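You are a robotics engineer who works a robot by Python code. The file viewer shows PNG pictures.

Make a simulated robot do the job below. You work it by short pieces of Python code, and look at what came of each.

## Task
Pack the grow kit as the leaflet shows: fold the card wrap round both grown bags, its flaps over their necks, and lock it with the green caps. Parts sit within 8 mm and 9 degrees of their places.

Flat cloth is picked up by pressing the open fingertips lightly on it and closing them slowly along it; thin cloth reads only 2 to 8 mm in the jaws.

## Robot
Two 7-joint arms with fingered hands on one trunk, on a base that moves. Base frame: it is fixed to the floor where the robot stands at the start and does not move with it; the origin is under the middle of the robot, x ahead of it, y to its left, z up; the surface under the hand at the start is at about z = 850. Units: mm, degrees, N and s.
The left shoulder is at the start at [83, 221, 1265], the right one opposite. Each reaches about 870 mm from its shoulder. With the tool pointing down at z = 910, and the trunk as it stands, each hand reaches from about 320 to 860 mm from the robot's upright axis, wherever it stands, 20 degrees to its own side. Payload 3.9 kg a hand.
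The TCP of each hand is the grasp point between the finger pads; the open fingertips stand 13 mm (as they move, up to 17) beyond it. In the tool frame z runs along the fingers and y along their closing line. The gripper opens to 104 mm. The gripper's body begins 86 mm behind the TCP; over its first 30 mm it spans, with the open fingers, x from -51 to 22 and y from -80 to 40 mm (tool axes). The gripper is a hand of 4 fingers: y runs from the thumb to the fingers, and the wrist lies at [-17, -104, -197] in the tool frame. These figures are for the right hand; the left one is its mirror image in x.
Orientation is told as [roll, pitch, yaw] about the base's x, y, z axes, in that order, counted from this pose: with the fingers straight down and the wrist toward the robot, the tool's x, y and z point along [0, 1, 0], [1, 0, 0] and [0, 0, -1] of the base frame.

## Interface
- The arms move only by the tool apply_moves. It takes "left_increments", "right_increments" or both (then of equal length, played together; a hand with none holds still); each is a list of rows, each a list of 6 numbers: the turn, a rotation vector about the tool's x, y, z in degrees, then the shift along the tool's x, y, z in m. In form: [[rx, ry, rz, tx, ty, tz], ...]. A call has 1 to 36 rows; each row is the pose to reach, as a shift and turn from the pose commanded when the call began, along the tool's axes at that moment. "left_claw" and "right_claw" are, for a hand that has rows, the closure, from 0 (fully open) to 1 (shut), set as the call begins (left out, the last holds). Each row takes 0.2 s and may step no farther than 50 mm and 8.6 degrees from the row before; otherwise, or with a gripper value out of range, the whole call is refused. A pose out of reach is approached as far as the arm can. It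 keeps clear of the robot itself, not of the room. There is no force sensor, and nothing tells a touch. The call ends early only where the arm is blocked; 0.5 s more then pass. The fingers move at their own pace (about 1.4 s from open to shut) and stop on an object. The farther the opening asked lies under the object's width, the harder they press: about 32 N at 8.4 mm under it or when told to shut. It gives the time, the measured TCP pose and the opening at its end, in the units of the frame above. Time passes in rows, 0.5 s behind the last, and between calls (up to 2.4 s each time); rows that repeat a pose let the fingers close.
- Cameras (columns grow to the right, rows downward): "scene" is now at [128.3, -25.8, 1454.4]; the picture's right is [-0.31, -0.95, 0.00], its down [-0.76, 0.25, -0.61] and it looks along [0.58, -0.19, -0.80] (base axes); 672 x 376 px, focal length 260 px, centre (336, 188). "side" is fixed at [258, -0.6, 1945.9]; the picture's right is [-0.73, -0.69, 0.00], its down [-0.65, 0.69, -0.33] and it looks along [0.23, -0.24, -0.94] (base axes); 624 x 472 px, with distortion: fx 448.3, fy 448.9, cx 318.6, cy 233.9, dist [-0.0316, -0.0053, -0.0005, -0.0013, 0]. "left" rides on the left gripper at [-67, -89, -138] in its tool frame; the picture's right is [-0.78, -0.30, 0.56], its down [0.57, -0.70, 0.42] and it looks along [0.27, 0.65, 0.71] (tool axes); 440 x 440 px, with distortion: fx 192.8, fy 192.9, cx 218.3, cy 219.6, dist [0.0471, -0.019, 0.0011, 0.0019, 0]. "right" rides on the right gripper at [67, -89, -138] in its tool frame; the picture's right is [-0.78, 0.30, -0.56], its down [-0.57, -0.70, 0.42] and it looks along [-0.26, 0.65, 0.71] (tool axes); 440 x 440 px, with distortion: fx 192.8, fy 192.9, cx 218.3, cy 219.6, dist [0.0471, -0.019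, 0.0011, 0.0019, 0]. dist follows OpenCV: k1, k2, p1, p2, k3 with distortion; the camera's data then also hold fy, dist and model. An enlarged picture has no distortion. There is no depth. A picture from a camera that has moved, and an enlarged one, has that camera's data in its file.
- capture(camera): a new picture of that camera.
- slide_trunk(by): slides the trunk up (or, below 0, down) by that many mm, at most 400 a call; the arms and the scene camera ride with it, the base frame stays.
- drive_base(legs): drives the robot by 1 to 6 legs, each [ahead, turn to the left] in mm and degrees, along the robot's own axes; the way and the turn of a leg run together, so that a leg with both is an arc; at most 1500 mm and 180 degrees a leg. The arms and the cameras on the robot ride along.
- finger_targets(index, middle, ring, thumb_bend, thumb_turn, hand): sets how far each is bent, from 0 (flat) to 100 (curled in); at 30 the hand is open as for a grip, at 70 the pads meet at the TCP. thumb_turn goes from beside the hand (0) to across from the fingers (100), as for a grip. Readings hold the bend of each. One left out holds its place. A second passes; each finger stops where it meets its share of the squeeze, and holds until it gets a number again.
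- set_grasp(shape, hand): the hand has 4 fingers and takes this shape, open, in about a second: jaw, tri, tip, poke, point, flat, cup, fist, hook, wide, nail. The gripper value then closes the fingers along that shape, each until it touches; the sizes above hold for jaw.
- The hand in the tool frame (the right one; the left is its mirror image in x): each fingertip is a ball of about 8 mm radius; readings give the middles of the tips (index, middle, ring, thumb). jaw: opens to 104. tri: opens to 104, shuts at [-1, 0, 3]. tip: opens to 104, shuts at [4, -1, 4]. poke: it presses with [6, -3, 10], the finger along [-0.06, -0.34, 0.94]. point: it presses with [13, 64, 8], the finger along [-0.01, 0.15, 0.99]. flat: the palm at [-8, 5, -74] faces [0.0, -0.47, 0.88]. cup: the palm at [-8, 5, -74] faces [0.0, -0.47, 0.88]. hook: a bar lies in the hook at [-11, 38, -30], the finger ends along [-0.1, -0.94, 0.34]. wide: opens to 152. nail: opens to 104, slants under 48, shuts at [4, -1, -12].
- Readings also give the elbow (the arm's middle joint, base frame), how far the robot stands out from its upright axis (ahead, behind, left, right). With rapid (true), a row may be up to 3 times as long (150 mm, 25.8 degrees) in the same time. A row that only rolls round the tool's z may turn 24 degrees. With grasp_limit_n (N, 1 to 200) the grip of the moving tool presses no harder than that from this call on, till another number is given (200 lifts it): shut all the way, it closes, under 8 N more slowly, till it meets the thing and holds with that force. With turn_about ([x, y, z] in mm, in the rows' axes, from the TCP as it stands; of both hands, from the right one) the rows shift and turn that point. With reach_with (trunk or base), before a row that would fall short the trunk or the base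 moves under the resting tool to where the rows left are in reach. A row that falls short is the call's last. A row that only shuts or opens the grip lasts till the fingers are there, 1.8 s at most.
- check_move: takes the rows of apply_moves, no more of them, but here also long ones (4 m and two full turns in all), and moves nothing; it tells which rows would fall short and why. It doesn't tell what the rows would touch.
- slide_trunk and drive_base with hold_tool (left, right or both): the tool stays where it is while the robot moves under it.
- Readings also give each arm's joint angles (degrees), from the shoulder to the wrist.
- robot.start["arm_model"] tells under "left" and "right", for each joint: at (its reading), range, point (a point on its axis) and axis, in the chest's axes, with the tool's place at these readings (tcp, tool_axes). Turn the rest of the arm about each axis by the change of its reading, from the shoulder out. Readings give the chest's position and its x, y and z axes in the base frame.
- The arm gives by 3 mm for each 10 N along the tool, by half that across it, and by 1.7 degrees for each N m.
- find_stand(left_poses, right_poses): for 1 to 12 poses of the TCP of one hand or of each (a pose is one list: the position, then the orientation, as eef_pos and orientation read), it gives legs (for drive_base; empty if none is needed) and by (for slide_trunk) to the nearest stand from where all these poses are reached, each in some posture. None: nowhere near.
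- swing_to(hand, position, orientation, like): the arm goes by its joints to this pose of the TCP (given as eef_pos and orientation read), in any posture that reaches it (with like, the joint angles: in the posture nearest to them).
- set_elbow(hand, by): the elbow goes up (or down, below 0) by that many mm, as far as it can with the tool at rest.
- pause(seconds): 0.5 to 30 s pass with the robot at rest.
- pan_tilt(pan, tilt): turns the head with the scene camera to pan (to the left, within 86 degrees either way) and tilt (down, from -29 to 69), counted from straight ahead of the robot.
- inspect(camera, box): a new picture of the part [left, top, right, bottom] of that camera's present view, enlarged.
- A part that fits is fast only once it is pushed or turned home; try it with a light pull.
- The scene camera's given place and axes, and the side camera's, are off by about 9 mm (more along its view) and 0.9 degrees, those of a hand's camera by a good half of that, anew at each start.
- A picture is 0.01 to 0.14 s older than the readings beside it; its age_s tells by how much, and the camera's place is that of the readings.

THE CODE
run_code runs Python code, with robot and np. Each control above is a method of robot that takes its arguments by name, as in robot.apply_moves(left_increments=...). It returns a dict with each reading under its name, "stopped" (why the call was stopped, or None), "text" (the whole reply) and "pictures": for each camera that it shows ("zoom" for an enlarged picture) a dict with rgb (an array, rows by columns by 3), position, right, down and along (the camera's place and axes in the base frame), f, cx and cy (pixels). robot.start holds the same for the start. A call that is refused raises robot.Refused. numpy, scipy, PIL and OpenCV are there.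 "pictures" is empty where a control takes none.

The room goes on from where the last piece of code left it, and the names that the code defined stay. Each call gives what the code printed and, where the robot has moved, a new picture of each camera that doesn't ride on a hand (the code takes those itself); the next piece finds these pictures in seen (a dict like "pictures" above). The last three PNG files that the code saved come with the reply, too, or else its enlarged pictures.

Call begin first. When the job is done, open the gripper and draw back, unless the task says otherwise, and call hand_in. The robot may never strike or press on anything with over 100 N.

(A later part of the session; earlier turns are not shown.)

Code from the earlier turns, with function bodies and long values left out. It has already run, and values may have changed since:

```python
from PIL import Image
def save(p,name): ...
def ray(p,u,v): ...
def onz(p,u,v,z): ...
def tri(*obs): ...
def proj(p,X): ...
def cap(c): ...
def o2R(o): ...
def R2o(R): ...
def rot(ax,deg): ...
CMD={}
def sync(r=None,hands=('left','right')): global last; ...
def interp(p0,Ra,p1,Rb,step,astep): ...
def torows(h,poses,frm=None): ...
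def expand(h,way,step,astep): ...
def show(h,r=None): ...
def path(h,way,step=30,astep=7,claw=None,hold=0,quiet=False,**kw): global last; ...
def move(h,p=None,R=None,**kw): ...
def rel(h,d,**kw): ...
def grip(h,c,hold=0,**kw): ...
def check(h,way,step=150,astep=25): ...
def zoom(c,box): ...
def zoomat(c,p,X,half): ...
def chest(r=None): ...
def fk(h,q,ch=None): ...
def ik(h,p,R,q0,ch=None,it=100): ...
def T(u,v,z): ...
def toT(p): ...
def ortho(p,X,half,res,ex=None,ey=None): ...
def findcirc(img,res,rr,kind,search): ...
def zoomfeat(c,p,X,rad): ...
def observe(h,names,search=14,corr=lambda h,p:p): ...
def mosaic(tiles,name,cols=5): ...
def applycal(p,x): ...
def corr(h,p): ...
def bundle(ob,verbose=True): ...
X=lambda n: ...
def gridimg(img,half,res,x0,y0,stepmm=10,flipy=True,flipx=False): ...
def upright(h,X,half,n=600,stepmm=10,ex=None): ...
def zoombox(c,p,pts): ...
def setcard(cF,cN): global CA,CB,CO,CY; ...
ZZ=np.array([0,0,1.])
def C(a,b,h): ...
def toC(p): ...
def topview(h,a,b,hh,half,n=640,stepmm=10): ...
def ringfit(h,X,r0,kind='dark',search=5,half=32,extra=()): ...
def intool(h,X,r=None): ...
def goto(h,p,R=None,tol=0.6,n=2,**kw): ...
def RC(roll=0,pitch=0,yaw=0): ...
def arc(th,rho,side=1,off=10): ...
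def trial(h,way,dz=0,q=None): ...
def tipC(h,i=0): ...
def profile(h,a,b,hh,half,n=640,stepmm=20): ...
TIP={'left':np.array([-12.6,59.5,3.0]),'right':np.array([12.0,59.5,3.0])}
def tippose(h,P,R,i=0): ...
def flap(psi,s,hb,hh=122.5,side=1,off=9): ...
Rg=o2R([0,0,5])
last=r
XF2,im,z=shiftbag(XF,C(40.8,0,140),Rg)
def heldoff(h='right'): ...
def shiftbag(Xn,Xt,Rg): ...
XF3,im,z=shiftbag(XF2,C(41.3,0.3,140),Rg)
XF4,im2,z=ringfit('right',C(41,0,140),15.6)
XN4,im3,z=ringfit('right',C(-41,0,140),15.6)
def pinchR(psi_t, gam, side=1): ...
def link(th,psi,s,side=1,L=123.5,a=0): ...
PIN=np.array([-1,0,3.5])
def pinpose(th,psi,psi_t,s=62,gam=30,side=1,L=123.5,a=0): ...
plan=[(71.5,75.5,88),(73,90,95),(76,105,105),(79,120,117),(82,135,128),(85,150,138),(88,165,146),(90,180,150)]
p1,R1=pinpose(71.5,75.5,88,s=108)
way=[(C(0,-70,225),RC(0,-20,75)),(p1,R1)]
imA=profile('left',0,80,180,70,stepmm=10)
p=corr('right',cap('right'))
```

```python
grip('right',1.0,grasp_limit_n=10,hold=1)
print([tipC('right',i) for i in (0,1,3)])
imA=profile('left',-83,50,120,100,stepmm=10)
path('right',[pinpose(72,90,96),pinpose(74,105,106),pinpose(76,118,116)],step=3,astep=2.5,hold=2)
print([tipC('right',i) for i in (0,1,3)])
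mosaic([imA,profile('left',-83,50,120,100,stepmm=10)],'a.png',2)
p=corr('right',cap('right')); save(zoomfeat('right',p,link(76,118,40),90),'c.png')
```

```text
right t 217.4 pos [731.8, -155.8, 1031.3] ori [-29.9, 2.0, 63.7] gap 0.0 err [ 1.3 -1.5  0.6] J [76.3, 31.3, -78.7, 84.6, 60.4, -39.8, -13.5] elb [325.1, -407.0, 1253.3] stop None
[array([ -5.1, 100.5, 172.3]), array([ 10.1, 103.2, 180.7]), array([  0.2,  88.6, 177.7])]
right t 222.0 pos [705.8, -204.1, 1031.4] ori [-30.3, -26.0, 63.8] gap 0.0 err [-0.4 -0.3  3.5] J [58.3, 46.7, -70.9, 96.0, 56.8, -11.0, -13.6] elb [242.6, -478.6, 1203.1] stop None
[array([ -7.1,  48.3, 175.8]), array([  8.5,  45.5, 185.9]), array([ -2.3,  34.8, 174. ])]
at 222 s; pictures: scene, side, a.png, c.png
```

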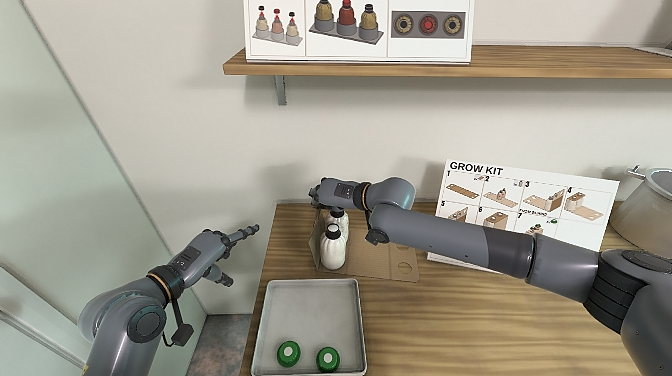

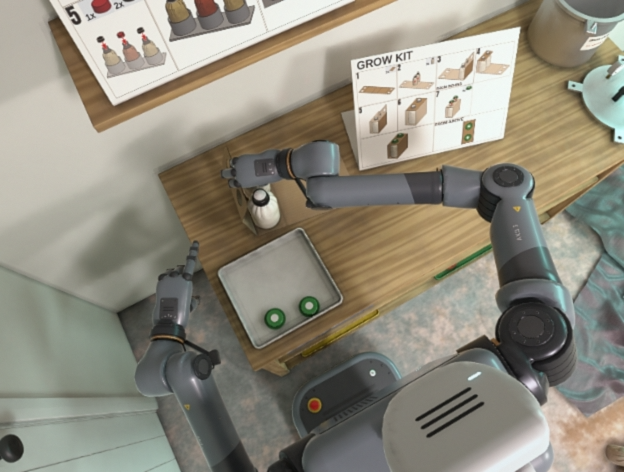

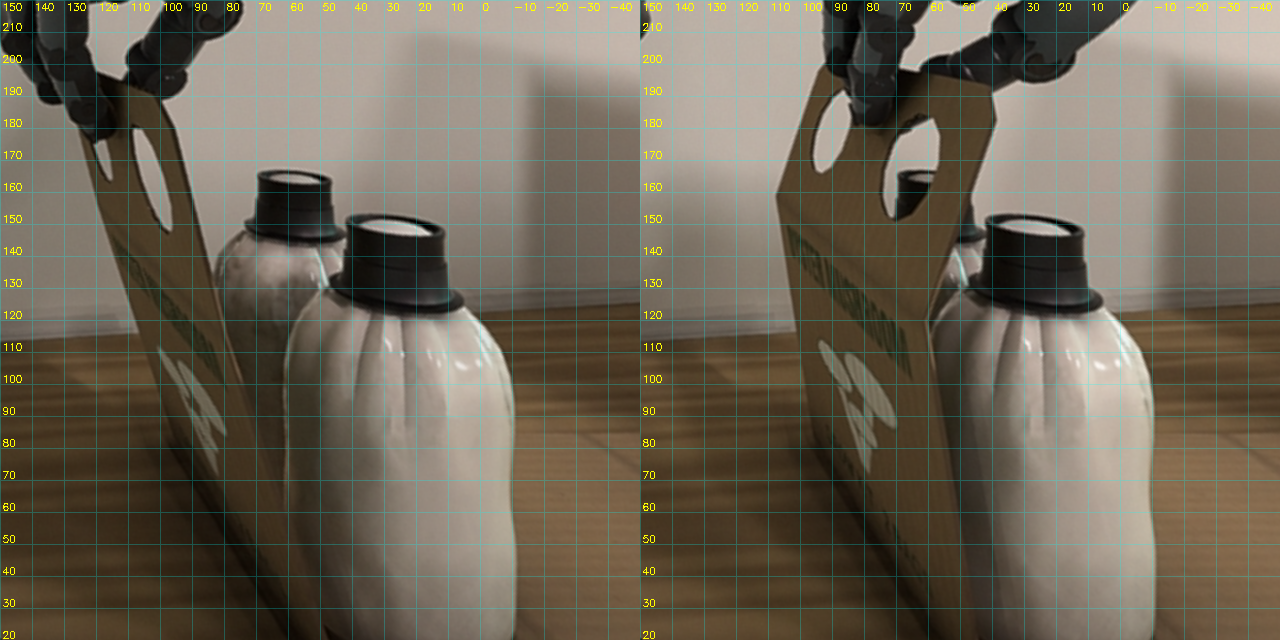

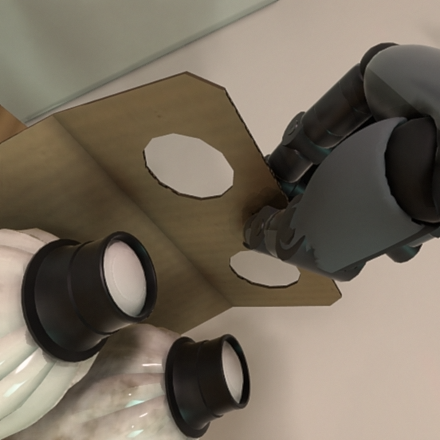

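```python
path('right',[pinpose(78,130,125),pinpose(80.5,141,133)],step=3,astep=2.5,hold=2)
print([tipC('right',i) for i in (0,1,3)])
imA=profile('left',-83,30,120,80,stepmm=10)
path('right',[pinpose(84,150,139)],step=3,astep=2.5,hold=2)
print([tipC('right',i) for i in (0,1,3)])
mosaic([imA,profile('left',-83,30,120,80,stepmm=10)],'a.png',2)
p=corr('right',cap('right')); save(zoomfeat('right',p,C(-20,10,135),75),'c.png')
p=corr('left',cap('left')); save(zoomfeat('left',p,C(0,20,135),70),'b.png')
```

```text
right t 225.1 pos [693.1, -230.8, 1017.1] ori [-30.1, -43.1, 64.0] gap 0.0 err [-0.2 -0.8  3.4] J [56.3, 51.0, -79.6, 93.0, 60.4, 16.8, -11.4] elb [223.8, -490.6, 1200.5] stop None
[array([ -6.7,  20.6, 165. ]), array([  8.2,  13.1, 172.1]), array([ -2. ,   7.1, 158.3])]
right t 226.8 pos [687.2, -243.2, 1009.4] ori [-30.5, -48.8, 64.1] gap 0.4 err [-0.3 -1.4  2.9] J [54.7, 50.8, -82.0, 89.9, 58.7, 26.6, -8.5] elb [219.5, -491.4, 1195.5] stop None
[array([ -6.5,   6.8, 158.2]), array([  9.3,  -1.5, 163.9]), array([ -1.8,  -6. , 150.3])]
at 227 s; pictures: scene, side, a.png, c.png, b.png
```

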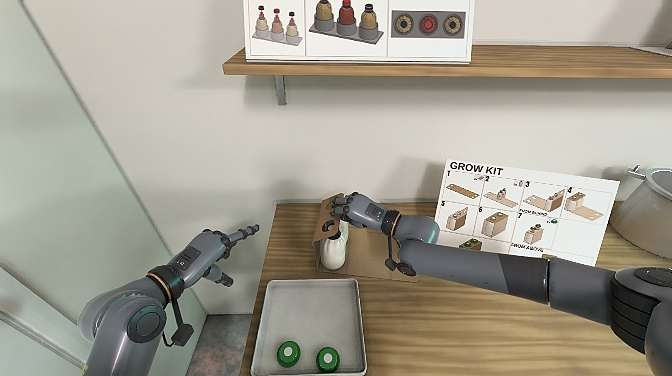

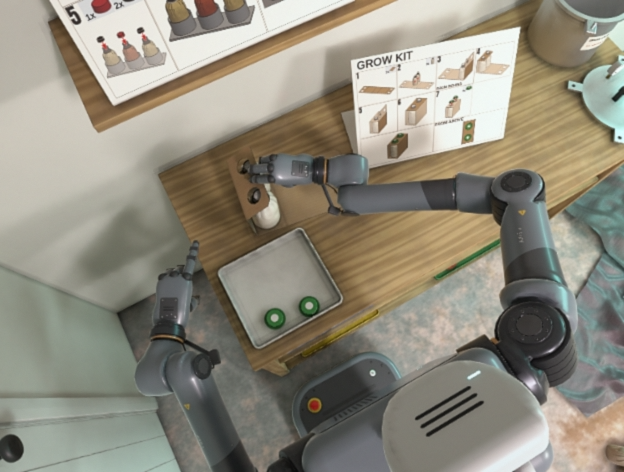

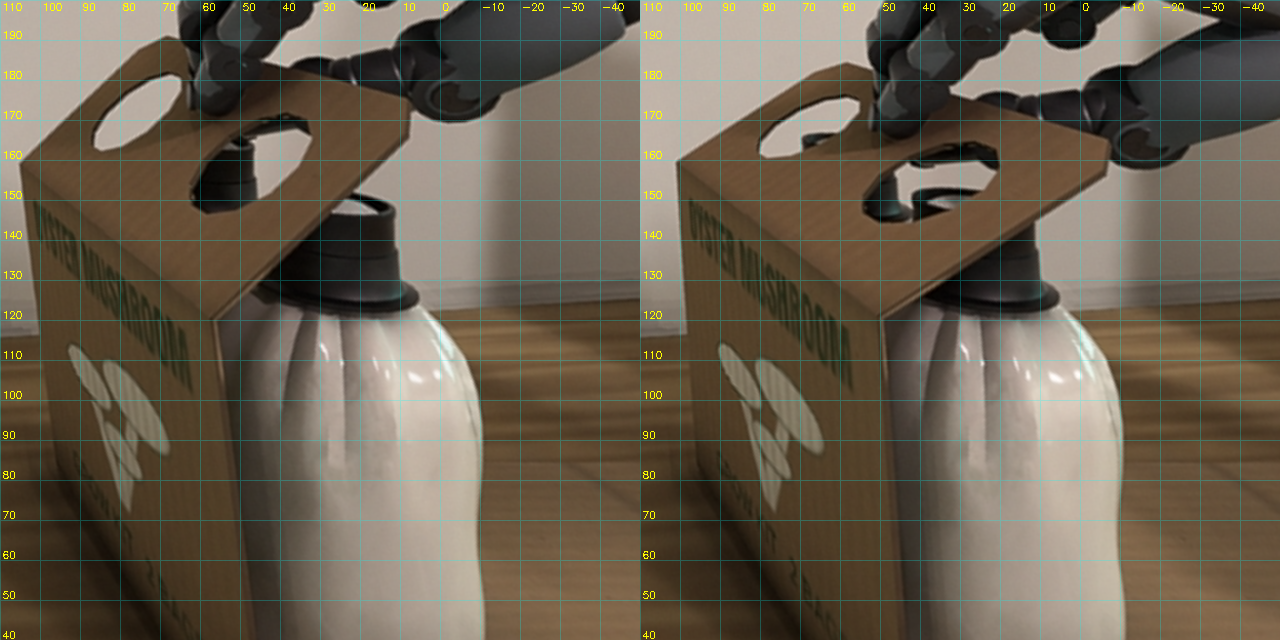

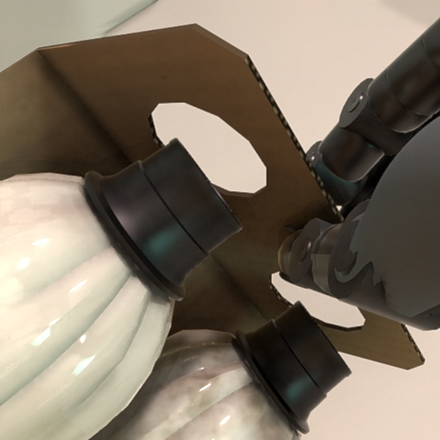

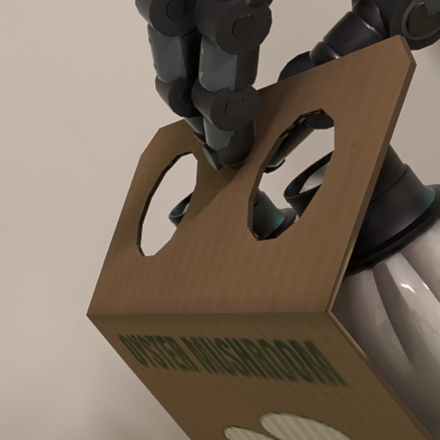

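```python
path('right',[pinpose(87.5,155,141),pinpose(89.7,161,143)],step=2,astep=2,hold=2)
imA=profile('left',-83,20,120,70,stepmm=10)
p=corr('left',cap('left')); za=zoomfeat('left',p,C(0,10,135),65)
path('right',[pinpose(90.3,169,147)],step=2,astep=2,hold=2)
print([tipC('right',i) for i in (0,1,3)])
mosaic([imA,profile('left',-83,20,120,70,stepmm=10)],'a.png',2)
p=corr('left',cap('left')); zb=zoomfeat('left',p,C(0,10,135),65)
p=corr('right',cap('right')); mosaic([za['rgb'],zb['rgb'],zoomfeat('right',p,C(-20,10,135),75)['rgb']],'b.png',3)
```

```text
right t 229.5 pos [679.8, -258.5, 997.4] ori [-29.7, -52.9, 63.5] gap 0.2 err [-0.1 -1.2  1.2] J [53.2, 50.7, -83.8, 86.7, 56.9, 33.9, -5.4] elb [216.3, -492.2, 1186.2] stop None
right t 231.3 pos [677.6, -260.0, 990.7] ori [-30.0, -57.1, 63.7] gap 0.2 err [-0.7  0.6  3. ] J [51.6, 48.5, -84.4, 82.8, 56.2, 40.1, -4.0] elb [214.9, -484.9, 1173.3] stop None
[array([ -7.3, -12.5, 142.3]), array([  8.1, -21.8, 145.3]), array([ -1.8, -24.3, 130.3])]
at 231 s; pictures: scene, side, a.png, b.png
```

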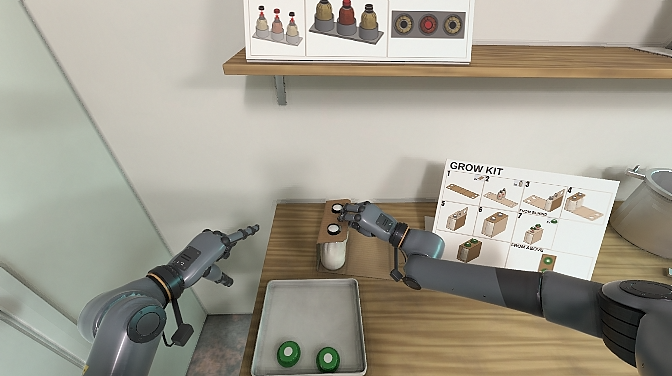

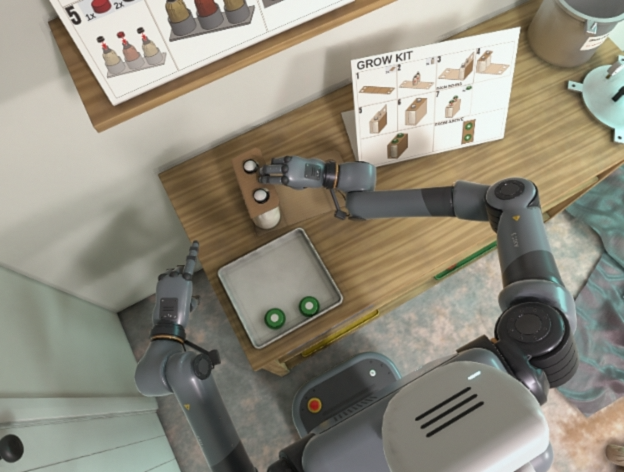

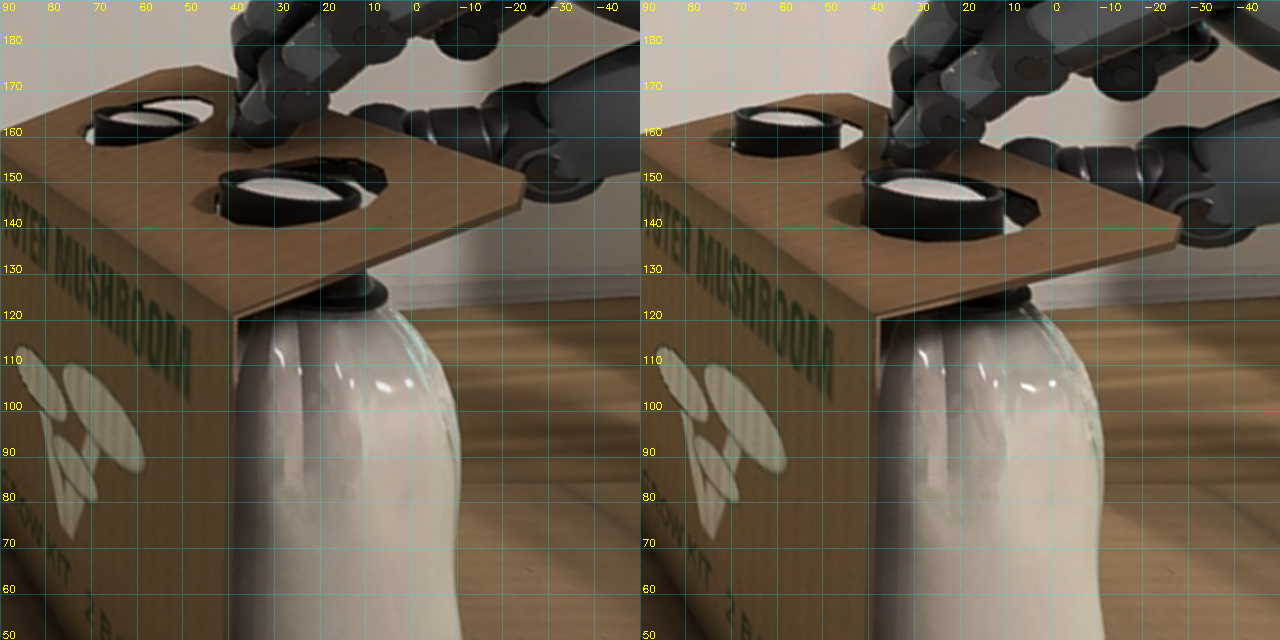

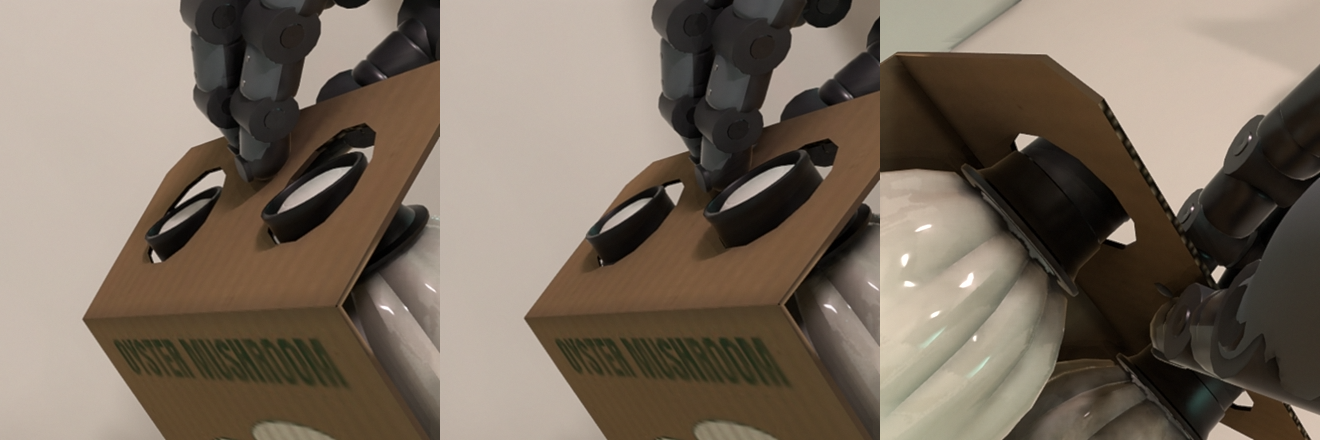

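```python
path('right',[pinpose(89.6,177,152),pinpose(89.3,185,156)],step=2,astep=2,hold=2)
print([tipC('right',i) for i in (0,1,3)])
Image.fromarray(profile('left',-83,10,100,90,stepmm=10)).save('a.png')
p=corr('left',cap('left')); zb=zoomfeat('left',p,C(0,10,135),65)
p=corr('right',cap('right')); mosaic([zb['rgb'],zoomfeat('right',p,C(-20,10,125),75)['rgb']],'b.png',2)
```

```text
right t 233.8 pos [677.4, -261.1, 974.3] ori [-30.1, -66.1, 64.0] gap 0.2 err [-1.4 -1.5  4.1] J [48.7, 41.6, -85.3, 72.3, 55.3, 52.6, -0.4] elb [223.9, -460.3, 1148.7] stop None
[array([ -7. , -14.3, 127.4]), array([  8.6, -22.9, 129.8]), array([ -1.5, -24.1, 113.7])]
at 234 s; pictures: scene, side, a.png, b.png
```

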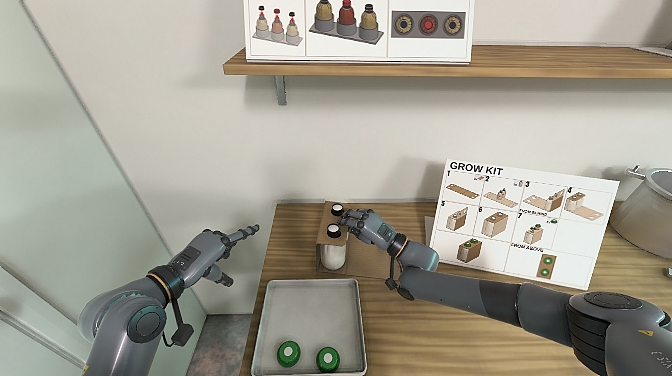

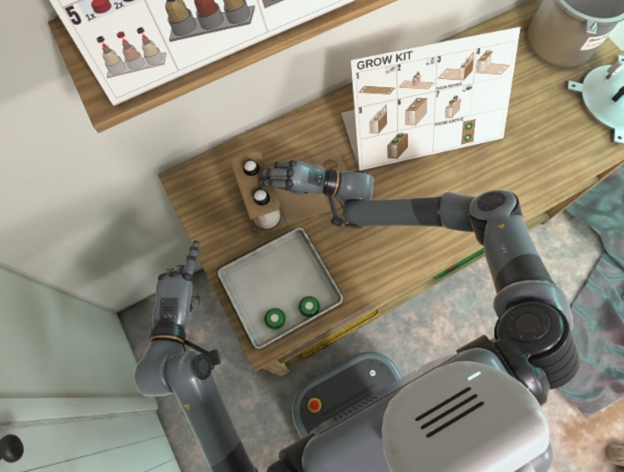

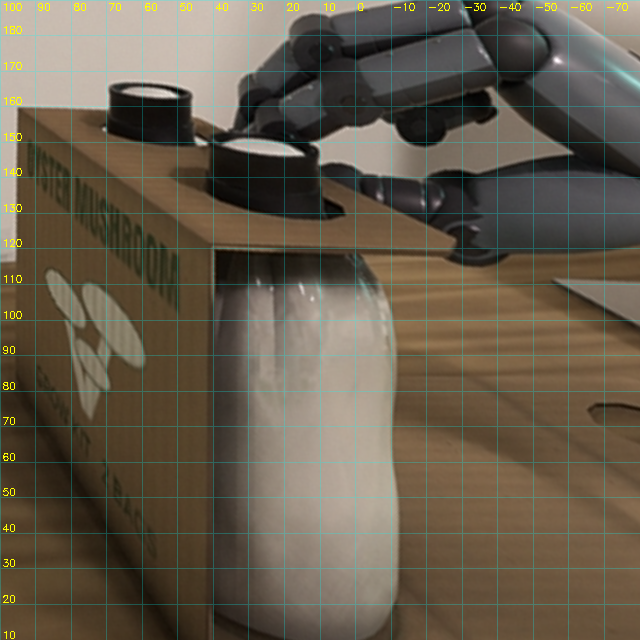

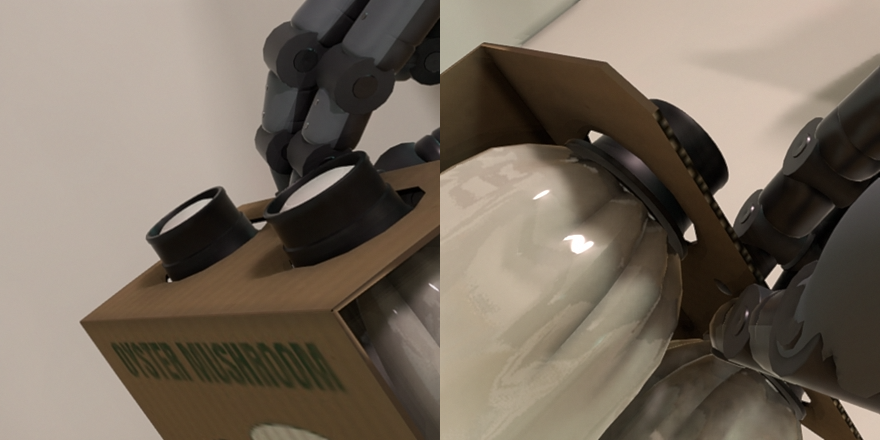

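```python
rel('right',2.5*CB+[0,0,-3],step=1.5,hold=3)
ims=[profile('left',-83,10,125,60,n=480,stepmm=10)]
grip('right',0.88,hold=2); print([tipC('right',i) for i in (0,1,3)])
ims.append(profile('left',-83,10,125,60,n=480,stepmm=10))
grip('right',0.74,hold=2); print([tipC('right',i) for i in (0,1,3)])
ims.append(profile('left',-83,10,125,60,n=480,stepmm=10))
mosaic(ims,'a.png',3)
p=corr('right',cap('right')); save(zoomfeat('right',p,C(-20,10,125),75),'b.png')
```

```text
right t 235.1 pos [679.3, -259.6, 970.7] ori [-30.1, -66.3, 64.1] gap 0.2 err [-0.6 -2.2  3.5] J [48.6, 40.8, -85.3, 71.4, 55.2, 52.8, -0.4] elb [225.1, -457.5, 1143.8] stop None
right t 237.5 pos [679.8, -258.8, 969.0] ori [-30.2, -65.9, 64.1] gap 11.8 err [-0.1 -1.4  1.8] J [48.7, 40.6, -85.5, 71.1, 55.0, 52.6, -0.4] elb [226.5, -456.9, 1144.4] stop None
[array([ -7.1,  -7.2, 127.7]), array([  9.2, -16.6, 130.2]), array([ -0.5, -24.3, 102.5])]
right t 239.0 pos [678.8, -258.6, 967.8] ori [-30.2, -65.7, 63.8] gap 26.0 err [-1.1 -1.2  0.6] J [48.6, 40.6, -85.5, 71.1, 55.0, 52.6, -0.5] elb [225.3, -458.4, 1143.2] stop None
[array([ -9.2,  -3.8, 132.5]), array([  8.6, -13.7, 135.8]), array([ -1.2, -27.5,  95. ])]
at 239 s; pictures: scene, side, a.png, b.png
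```

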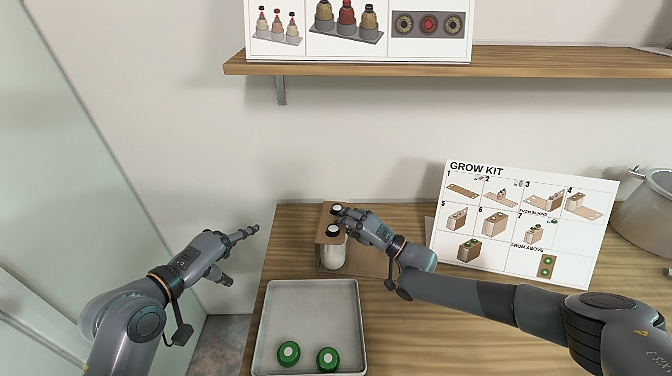

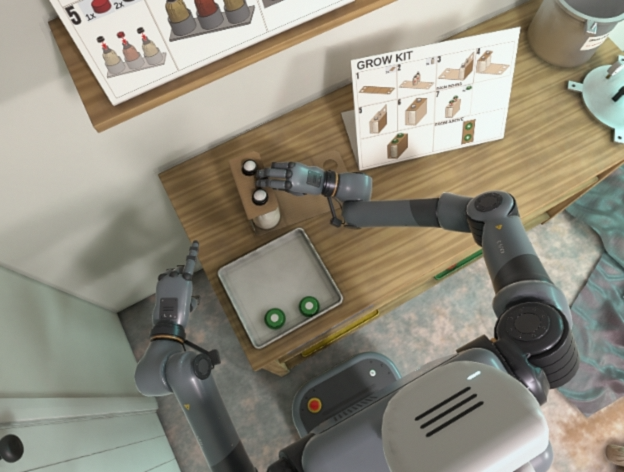

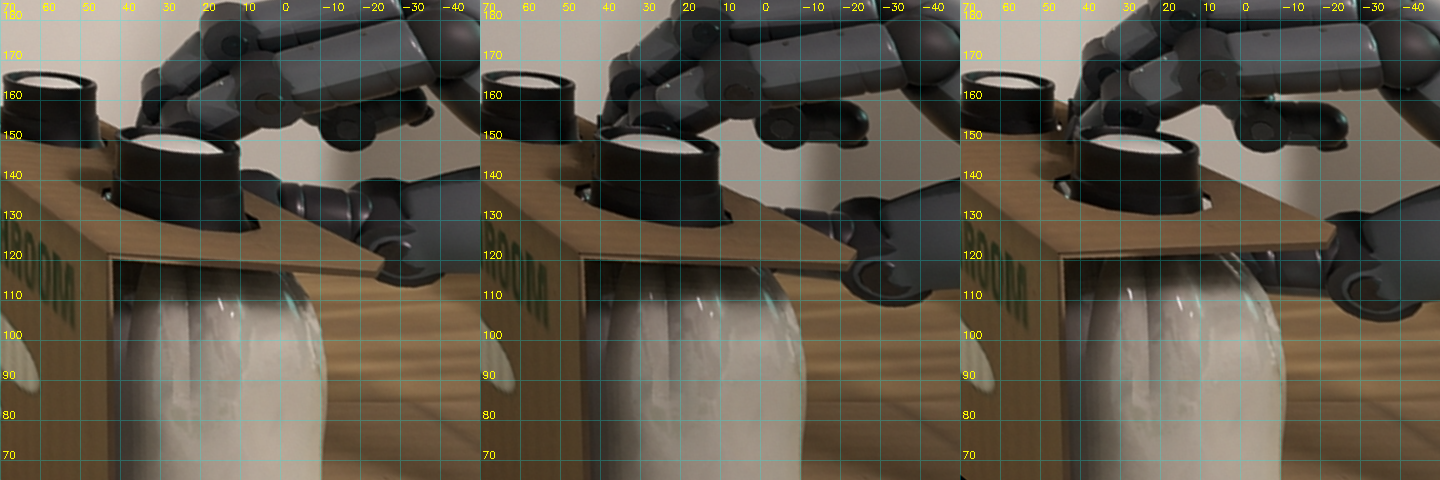

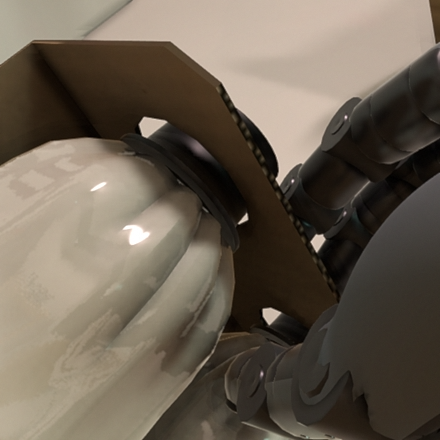

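```python
ims=[]
for k in range(3):
    rel('right',[0,0,4]-2*CB,step=2,hold=2,quiet=True); print([tipC('right',i) for i in (0,1,3)])
    ims.append(profile('left',-83,10,125,60,n=480,stepmm=10))
mosaic(ims,'a.png',3)
p=corr('right',cap('right')); save(zoomfeat('right',p,C(-20,10,125),75),'b.png')
```

```text
[array([ -8.3,  -5.1, 136.7]), array([  8.8, -14.4, 140.6]), array([ -1. , -28.2,  99.8])]
[array([ -8.6,  -7.4, 140.5]), array([  8.2, -17.2, 143.7]), array([ -1.6, -31.1, 102.9])]
[array([ -5.6, -10.1, 144. ]), array([ 11.3, -19.8, 147.2]), array([  1.5, -33.7, 106.4])]
at 243 s; pictures: scene, side, a.png, b.png
```

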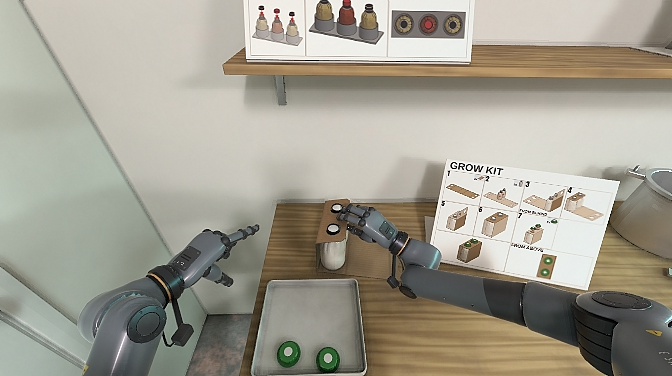

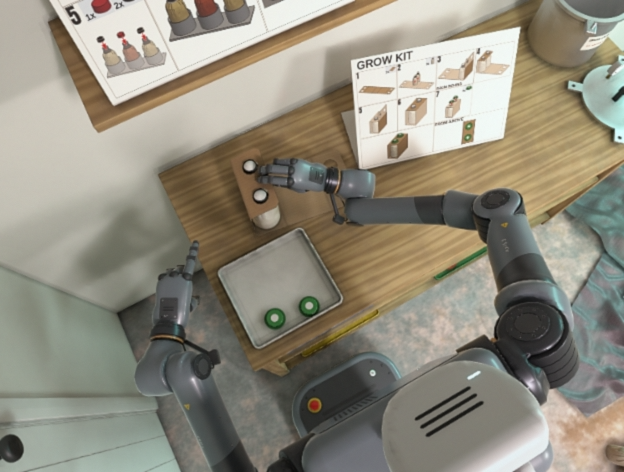

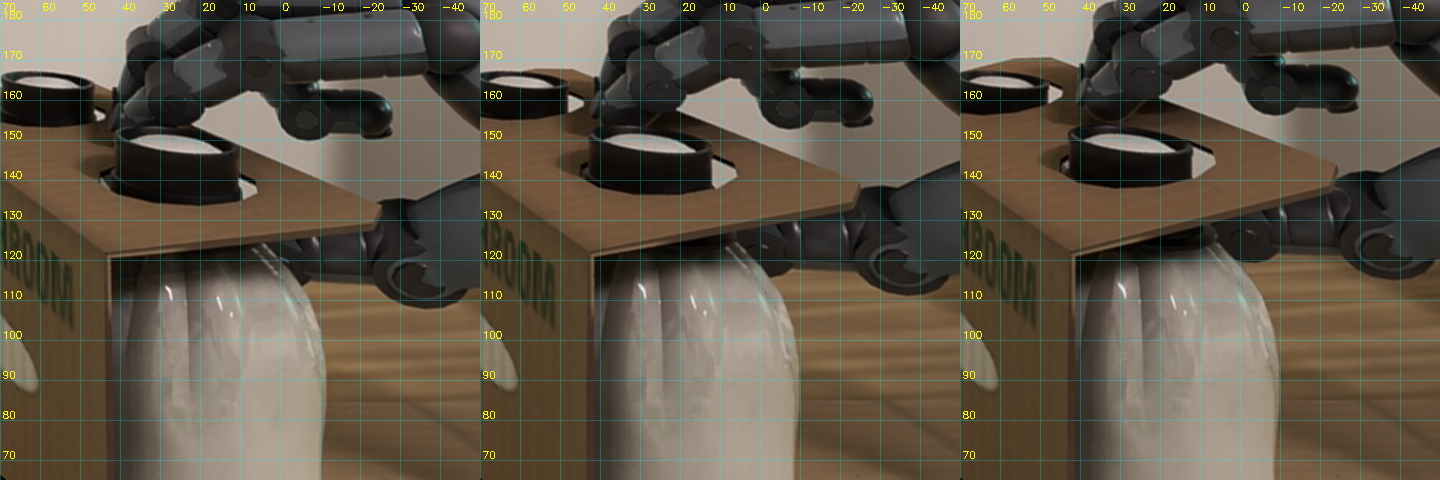

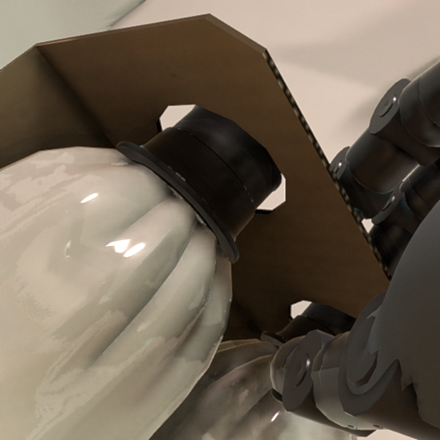

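```python
grip('right',1.0,grasp_limit_n=10,hold=1); print([tipC('right',i) for i in (0,1,3)])
ims=[profile('left',-83,30,125,80,n=480,stepmm=10)]
path('right',[pinpose(90,168,147,s=64),pinpose(89.5,157,141,s=64),pinpose(86,150,136,s=64)],step=2.5,astep=2.5,hold=2)
ims.append(profile('left',-83,30,125,80,n=480,stepmm=10))
path('right',[pinpose(79,144,132,s=64),pinpose(73,139,128,s=64)],step=3,astep=2.5,hold=2)
ims.append(profile('left',-83,30,125,80,n=480,stepmm=10)); print([tipC('right',i) for i in (0,1,3)])
mosaic(ims,'a.png',3)
```

```text
right t 245.6 pos [678.7, -265.1, 979.3] ori [-30.1, -65.7, 63.9] gap 8.1 err [ 1.5 -2.3  0.1] J [48.7, 42.9, -84.6, 74.0, 55.0, 51.4, -0.4] elb [216.9, -466.5, 1148.7] stop None
[array([ -6.2, -13.7, 139.5]), array([ 10.8, -23.5, 140.5]), array([ -0.6, -25.7, 125. ])]
right t 249.8 pos [685.5, -248.5, 1007.8] ori [-30.0, -46.0, 63.4] gap 7.7 err [ 0.6 -1.4 -0.2] J [54.4, 52.1, -80.8, 91.5, 57.7, 22.8, -8.5] elb [216.6, -495.4, 1195.1] stop None
right t 253.4 pos [700.5, -217.5, 1012.6] ori [-30.3, -37.7, 63.8] gap 7.4 err [ 0.2 -1.7 -0.5] J [54.6, 48.2, -74.8, 93.3, 58.2, 7.1, -13.3] elb [228.4, -482.7, 1191.5] stop None
[array([ -6.4,  41.7, 164.5]), array([  9.3,  33.1, 170.1]), array([ -2.4,  25.5, 158.1])]
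at 253 s; pictures: scene, side, a.png
```

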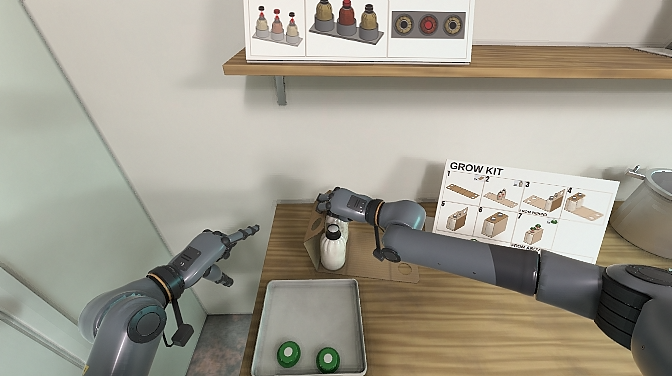

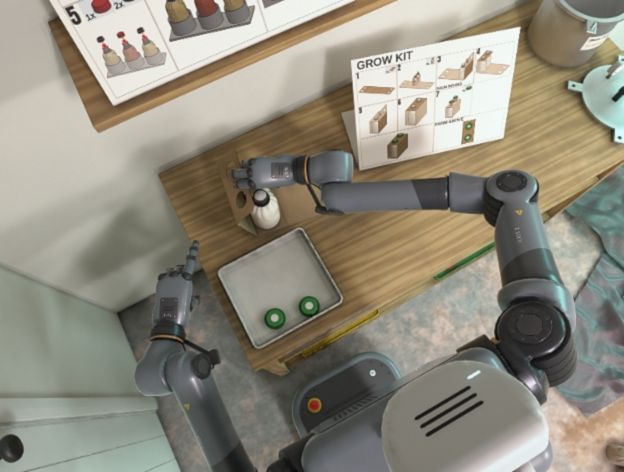

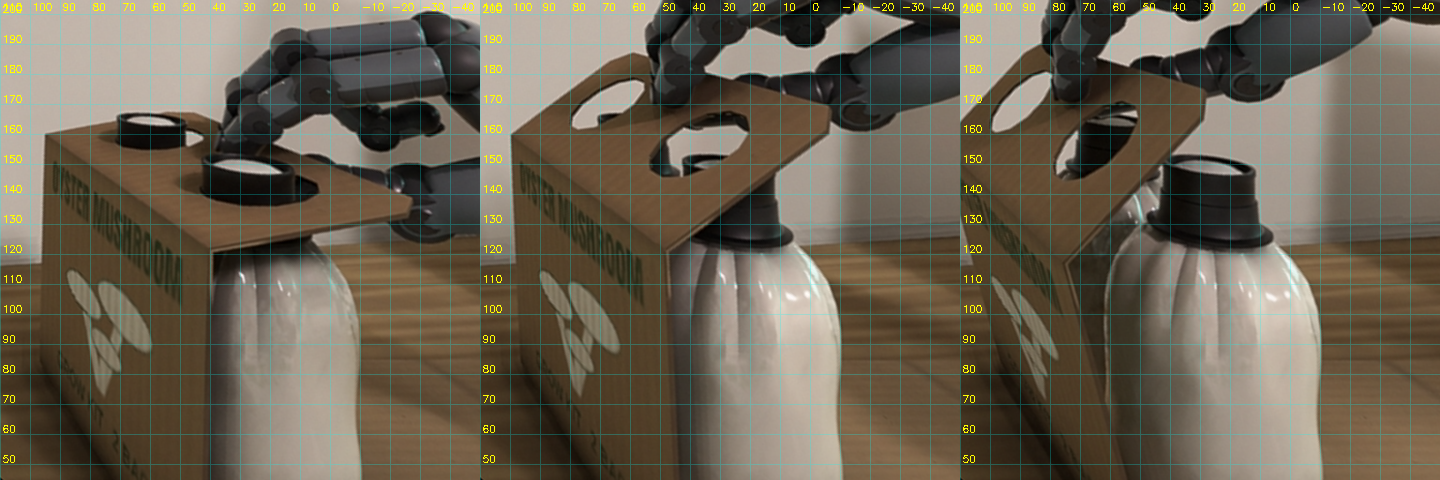

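```python
grip('right',0.7,hold=1,quiet=True)
p0,Rr=CMD['right']
path('right',[(p0+35*(-0.72*CB+0.69*ZZ),None),(C(-60,-90,225),RC(0,-25,55)),(C(-150,-110,200),RC(0,-36,35))],step=15,astep=5,hold=2)
Image.fromarray(profile('left',-83,50,100,100,stepmm=10)).save('a.png')
Image.fromarray(profile('right',-83,50,100,100,stepmm=10)).save('b.png')
```

```text
right t 259.2 pos [507.9, -274.0, 1053.5] ori [-0.5, -36.0, 9.1] gap 32.5 err [0.4 0.  1.5] J [-4.6, 45.2, -32.5, 136.5, -4.7, -36.9, 39.9] elb [-3.5, -439.4, 1066.4] stop None
at 259 s; pictures: scene, side, a.png, b.png
```

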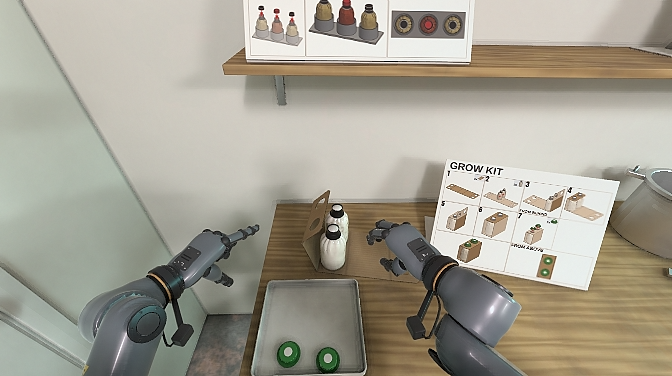

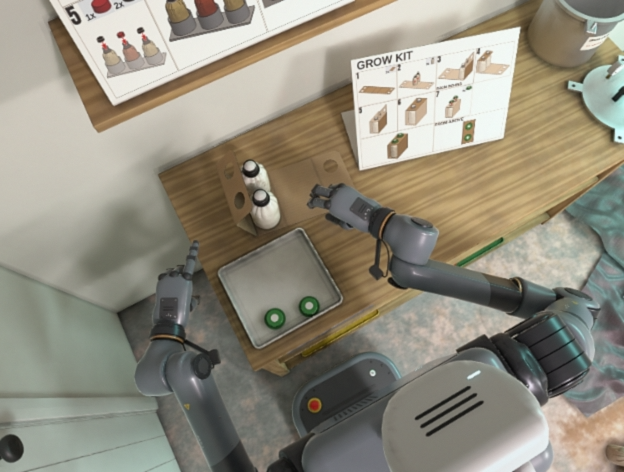

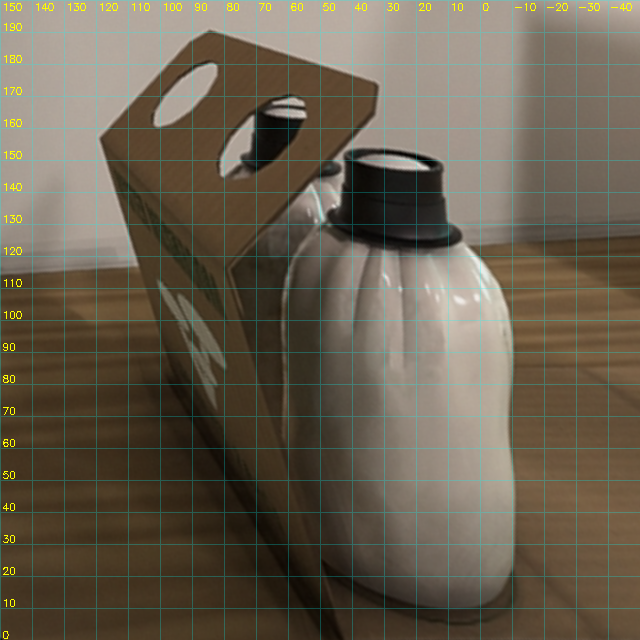

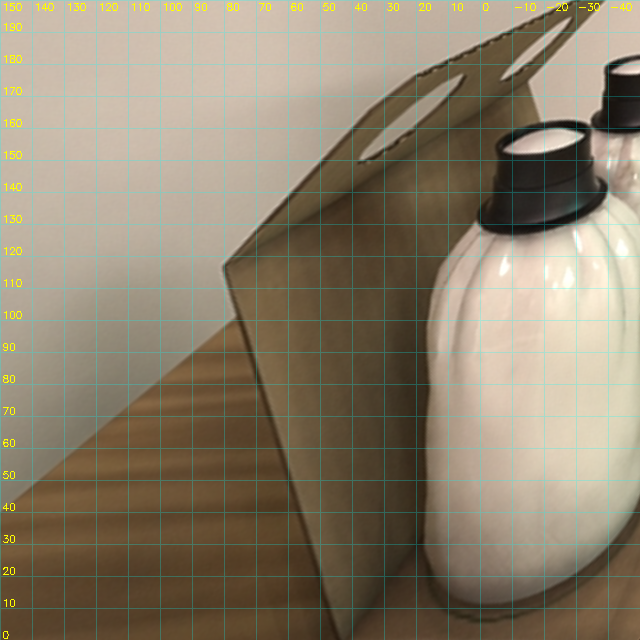

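```python
def facept(th,psi,s,off,side=1,L=123.5,a=0):
    u=np.radians(psi); return link(th,psi,s,side,L,a)+off*(side*CB*np.sin(u)-ZZ*np.cos(u))
TIP['left']=np.array([-13.0,62.0,2.0])
way=[tippose('left',C(-40,150,240),RC(-30,-10,-5)),tippose('left',facept(72,133,57,45),RC(-48)),tippose('left',facept(72,133,57,13),RC(-48))]
print(check('left',way)[:100]); path('left',way,step=15,astep=5,hold=2); print(tipC('left'))
ims=[profile('right',-83,50,120,90,n=540,stepmm=10)]
way=[tippose('left',facept(*x,57,9),RC(ro)) for x,ro in [((71,135),-46),((66,151),-32),((62,160),-23)]]
path('left',way,step=2.5,astep=2.5,hold=2); print(tipC('left'),last['left_bend'])
ims.append(profile('right',-83,50,120,90,n=540,stepmm=10)); mosaic(ims,'a.png',2)
p=corr('left',cap('left')); save(zoomfeat('left',p,C(0,50,135),75),'b.png')
```

```text
every row is in reach
left fingertips at the last pose, as now bent (base frame): [[717.0, -196.0, 1
left t 263.5 pos [660.5, -159.4, 1011.8] ori [-47.9, 0.0, -25.9] gap 111.0 err [-0.9  0.9  1.1] J [17.6, 11.8, -7.4, 103.8, 47.1, -69.1, 29.0] elb [334.6, 172.6, 1020.7] stop None
[  2.   51.7 169.6]
left t 266.4 pos [662.5, -159.0, 986.2] ori [-22.8, -0.1, -26.1] gap 111.0 err [0.5 0.1 1.4] J [21.6, 15.3, -20.2, 104.2, 25.7, -74.1, 33.3] elb [352.8, 171.7, 1032.5] stop None
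[  3.6  49.4 139.3] [26.0, 96.0, 96.0, 30.0, 96.0]
at 266 s; pictures: scene, side, a.png, b.png
```

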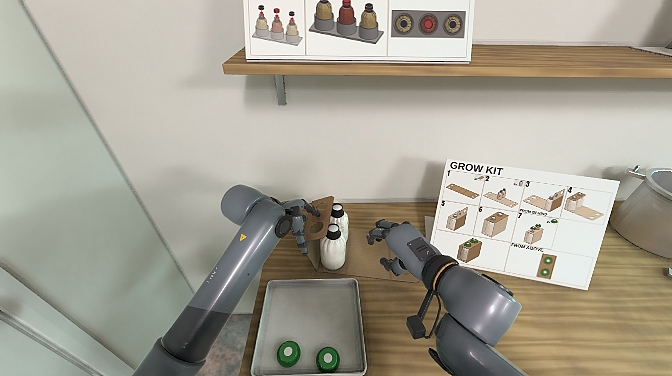

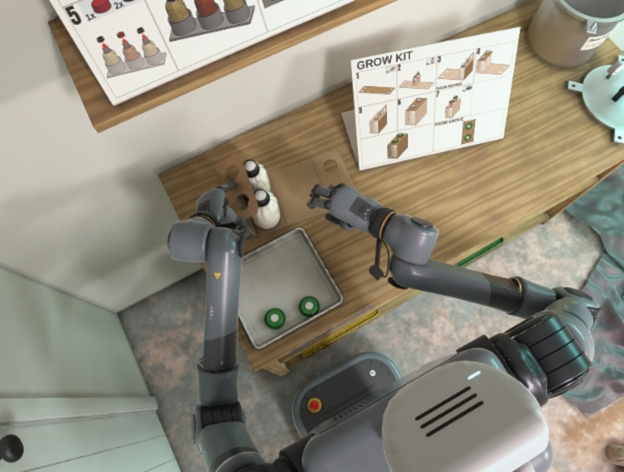

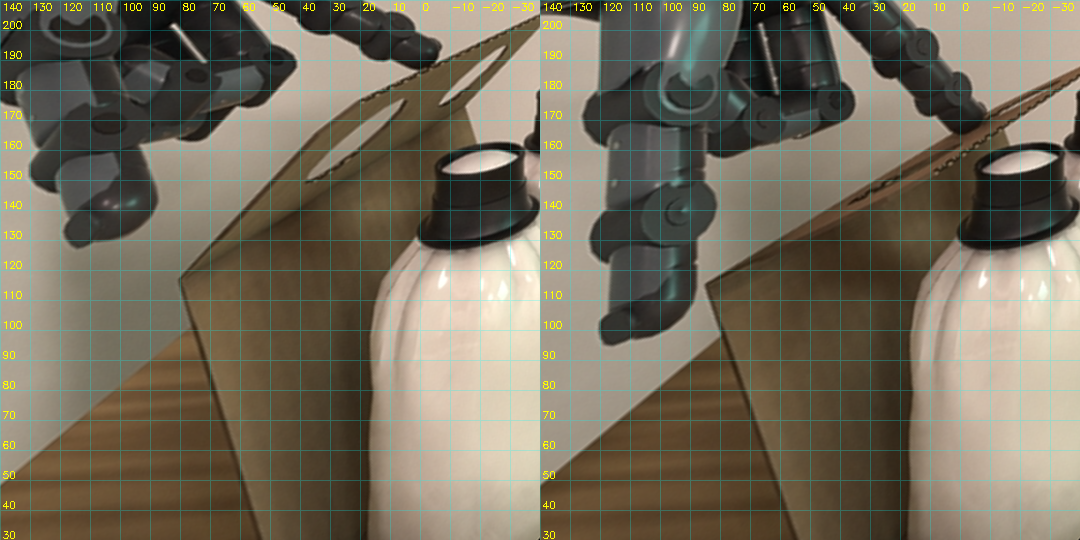

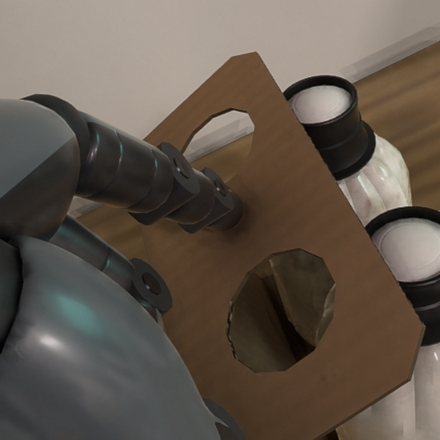

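```python
way=[tippose('left',C(0,52,160),RC(-28)),tippose('left',C(0,62,185),RC(-35)),tippose('left',C(0,75,215),RC(-35))]
path('left',way,step=5,astep=3,hold=1)
r=robot.finger_targets(index=15,hand='left'); last=r; print(r['left_fingertips'],r['left_bend'])
TIP['left']=np.array(r['left_fingertips'][0])
def RLp(roll,pitch): return rot(CA,roll)@RC(0,pitch,0)
move('left',*tippose('left',C(0,70,200),RLp(-40,-22)),step=10,astep=4,hold=2)
print([tipC('left',i) for i in range(4)])
Image.fromarray(profile('right',-83,60,130,100,stepmm=10)).save('a.png')
p=corr('left',cap('left')); save(zoomfeat('left',p,C(0,60,170),75),'b.png')
```

```text
left t 270.4 pos [673.2, -135.5, 1062.0] ori [-34.9, 0.0, -26.3] gap 110.8 err [-0.1  0.7  0.8] J [24.1, 16.6, -8.7, 108.5, 40.3, -80.1, 33.4] elb [370.1, 179.3, 1039.7] stop None
[[-13.6, 77.0, -5.9], [11.2, -11.3, -49.6], [28.7, -14.1, -55.4], [-3.6, -61.5, 0.5]] [16.0, 96.0, 96.0, 30.0, 96.0]
left t 273.0 pos [655.8, -158.0, 1017.6] ori [-41.9, -16.7, -11.9] gap 124.1 err [1.5 0.5 0.6] J [5.2, 11.5, -19.2, 114.6, 16.6, -48.3, 41.5] elb [271.3, 191.0, 1001.9] stop None
[array([  0.9,  71.1, 201.9]), array([-97. ,  94.9, 190.5]), array([-101.7,  111.2,  182.6]), array([-125. ,   41.9,  149.8])]
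at 273 s; pictures: scene, side, a.png, b.png
```

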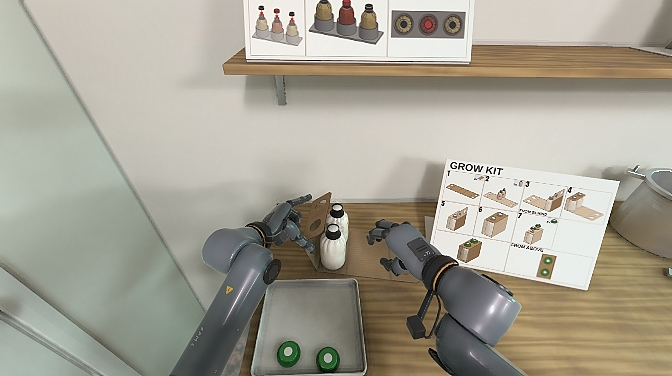

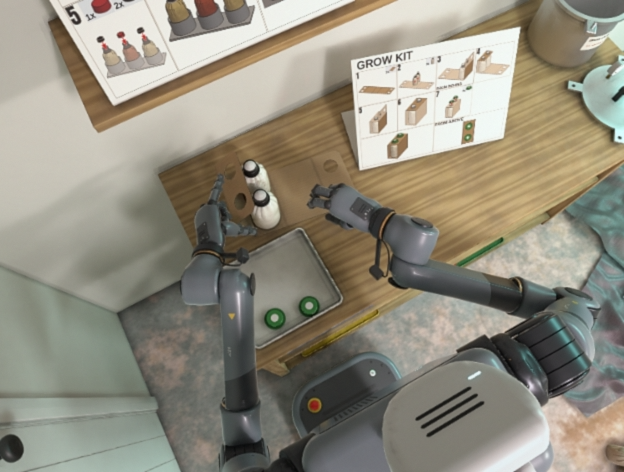

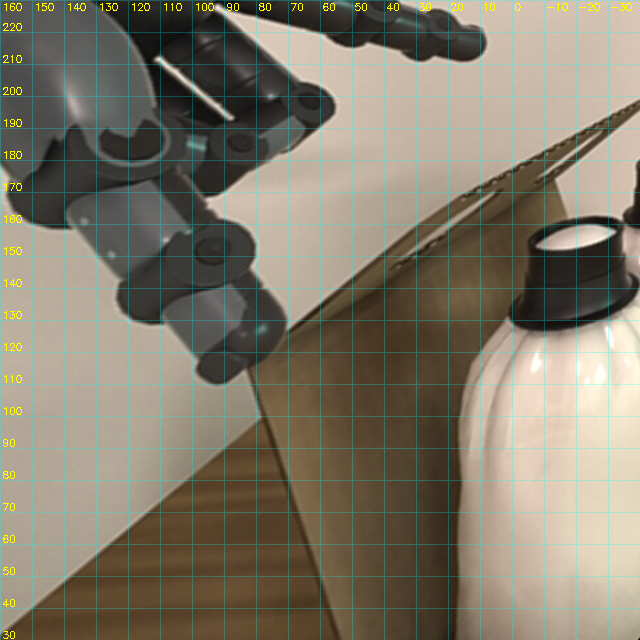

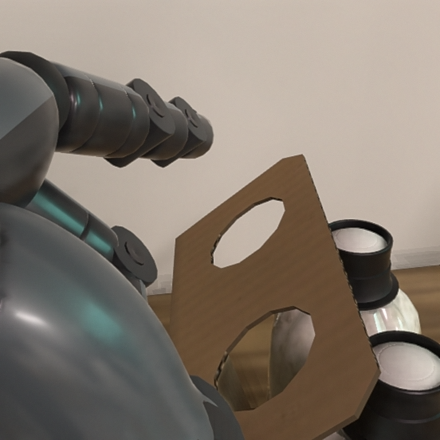

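```python
way=[tippose('left',facept(70,139.5,61,25),RLp(-40,-15)),tippose('left',facept(70,139.5,61,10),RLp(-40,-15))]
path('left',way,step=6,astep=3,hold=1)
way=[tippose('left',facept(*x,61,9),RLp(ro,-15)) for x,ro in [((69,143),-37),((65,151),-29),((61,158),-22)]]
path('left',way,step=2,astep=2,hold=2); print(tipC('left'),last['left_bend'])
Image.fromarray(profile('right',-83,60,110,90,stepmm=10)).save('a.png')
p=corr('left',cap('left')); save(zoomfeat('left',p,C(0,50,135),75),'b.png')
```

```text
left t 274.9 pos [642.4, -173.9, 987.5] ori [-41.0, -11.3, -16.2] gap 124.1 err [0.7 1.9 1.6] J [7.1, 12.5, -21.0, 111.0, 21.6, -50.8, 40.3] elb [282.0, 191.2, 1006.6] stop None
left t 279.0 pos [648.8, -162.4, 963.0] ori [-22.9, -13.9, -20.1] gap 126.6 err [1.2 1.4 1.6] J [9.1, 13.7, -26.2, 108.9, 7.1, -55.4, 39.1] elb [292.6, 189.3, 1007.1] stop None
[  2.4  50.1 143.5] [13.0, 96.0, 96.0, 30.0, 96.0]
at 279 s; pictures: scene, side, a.png, b.png
```

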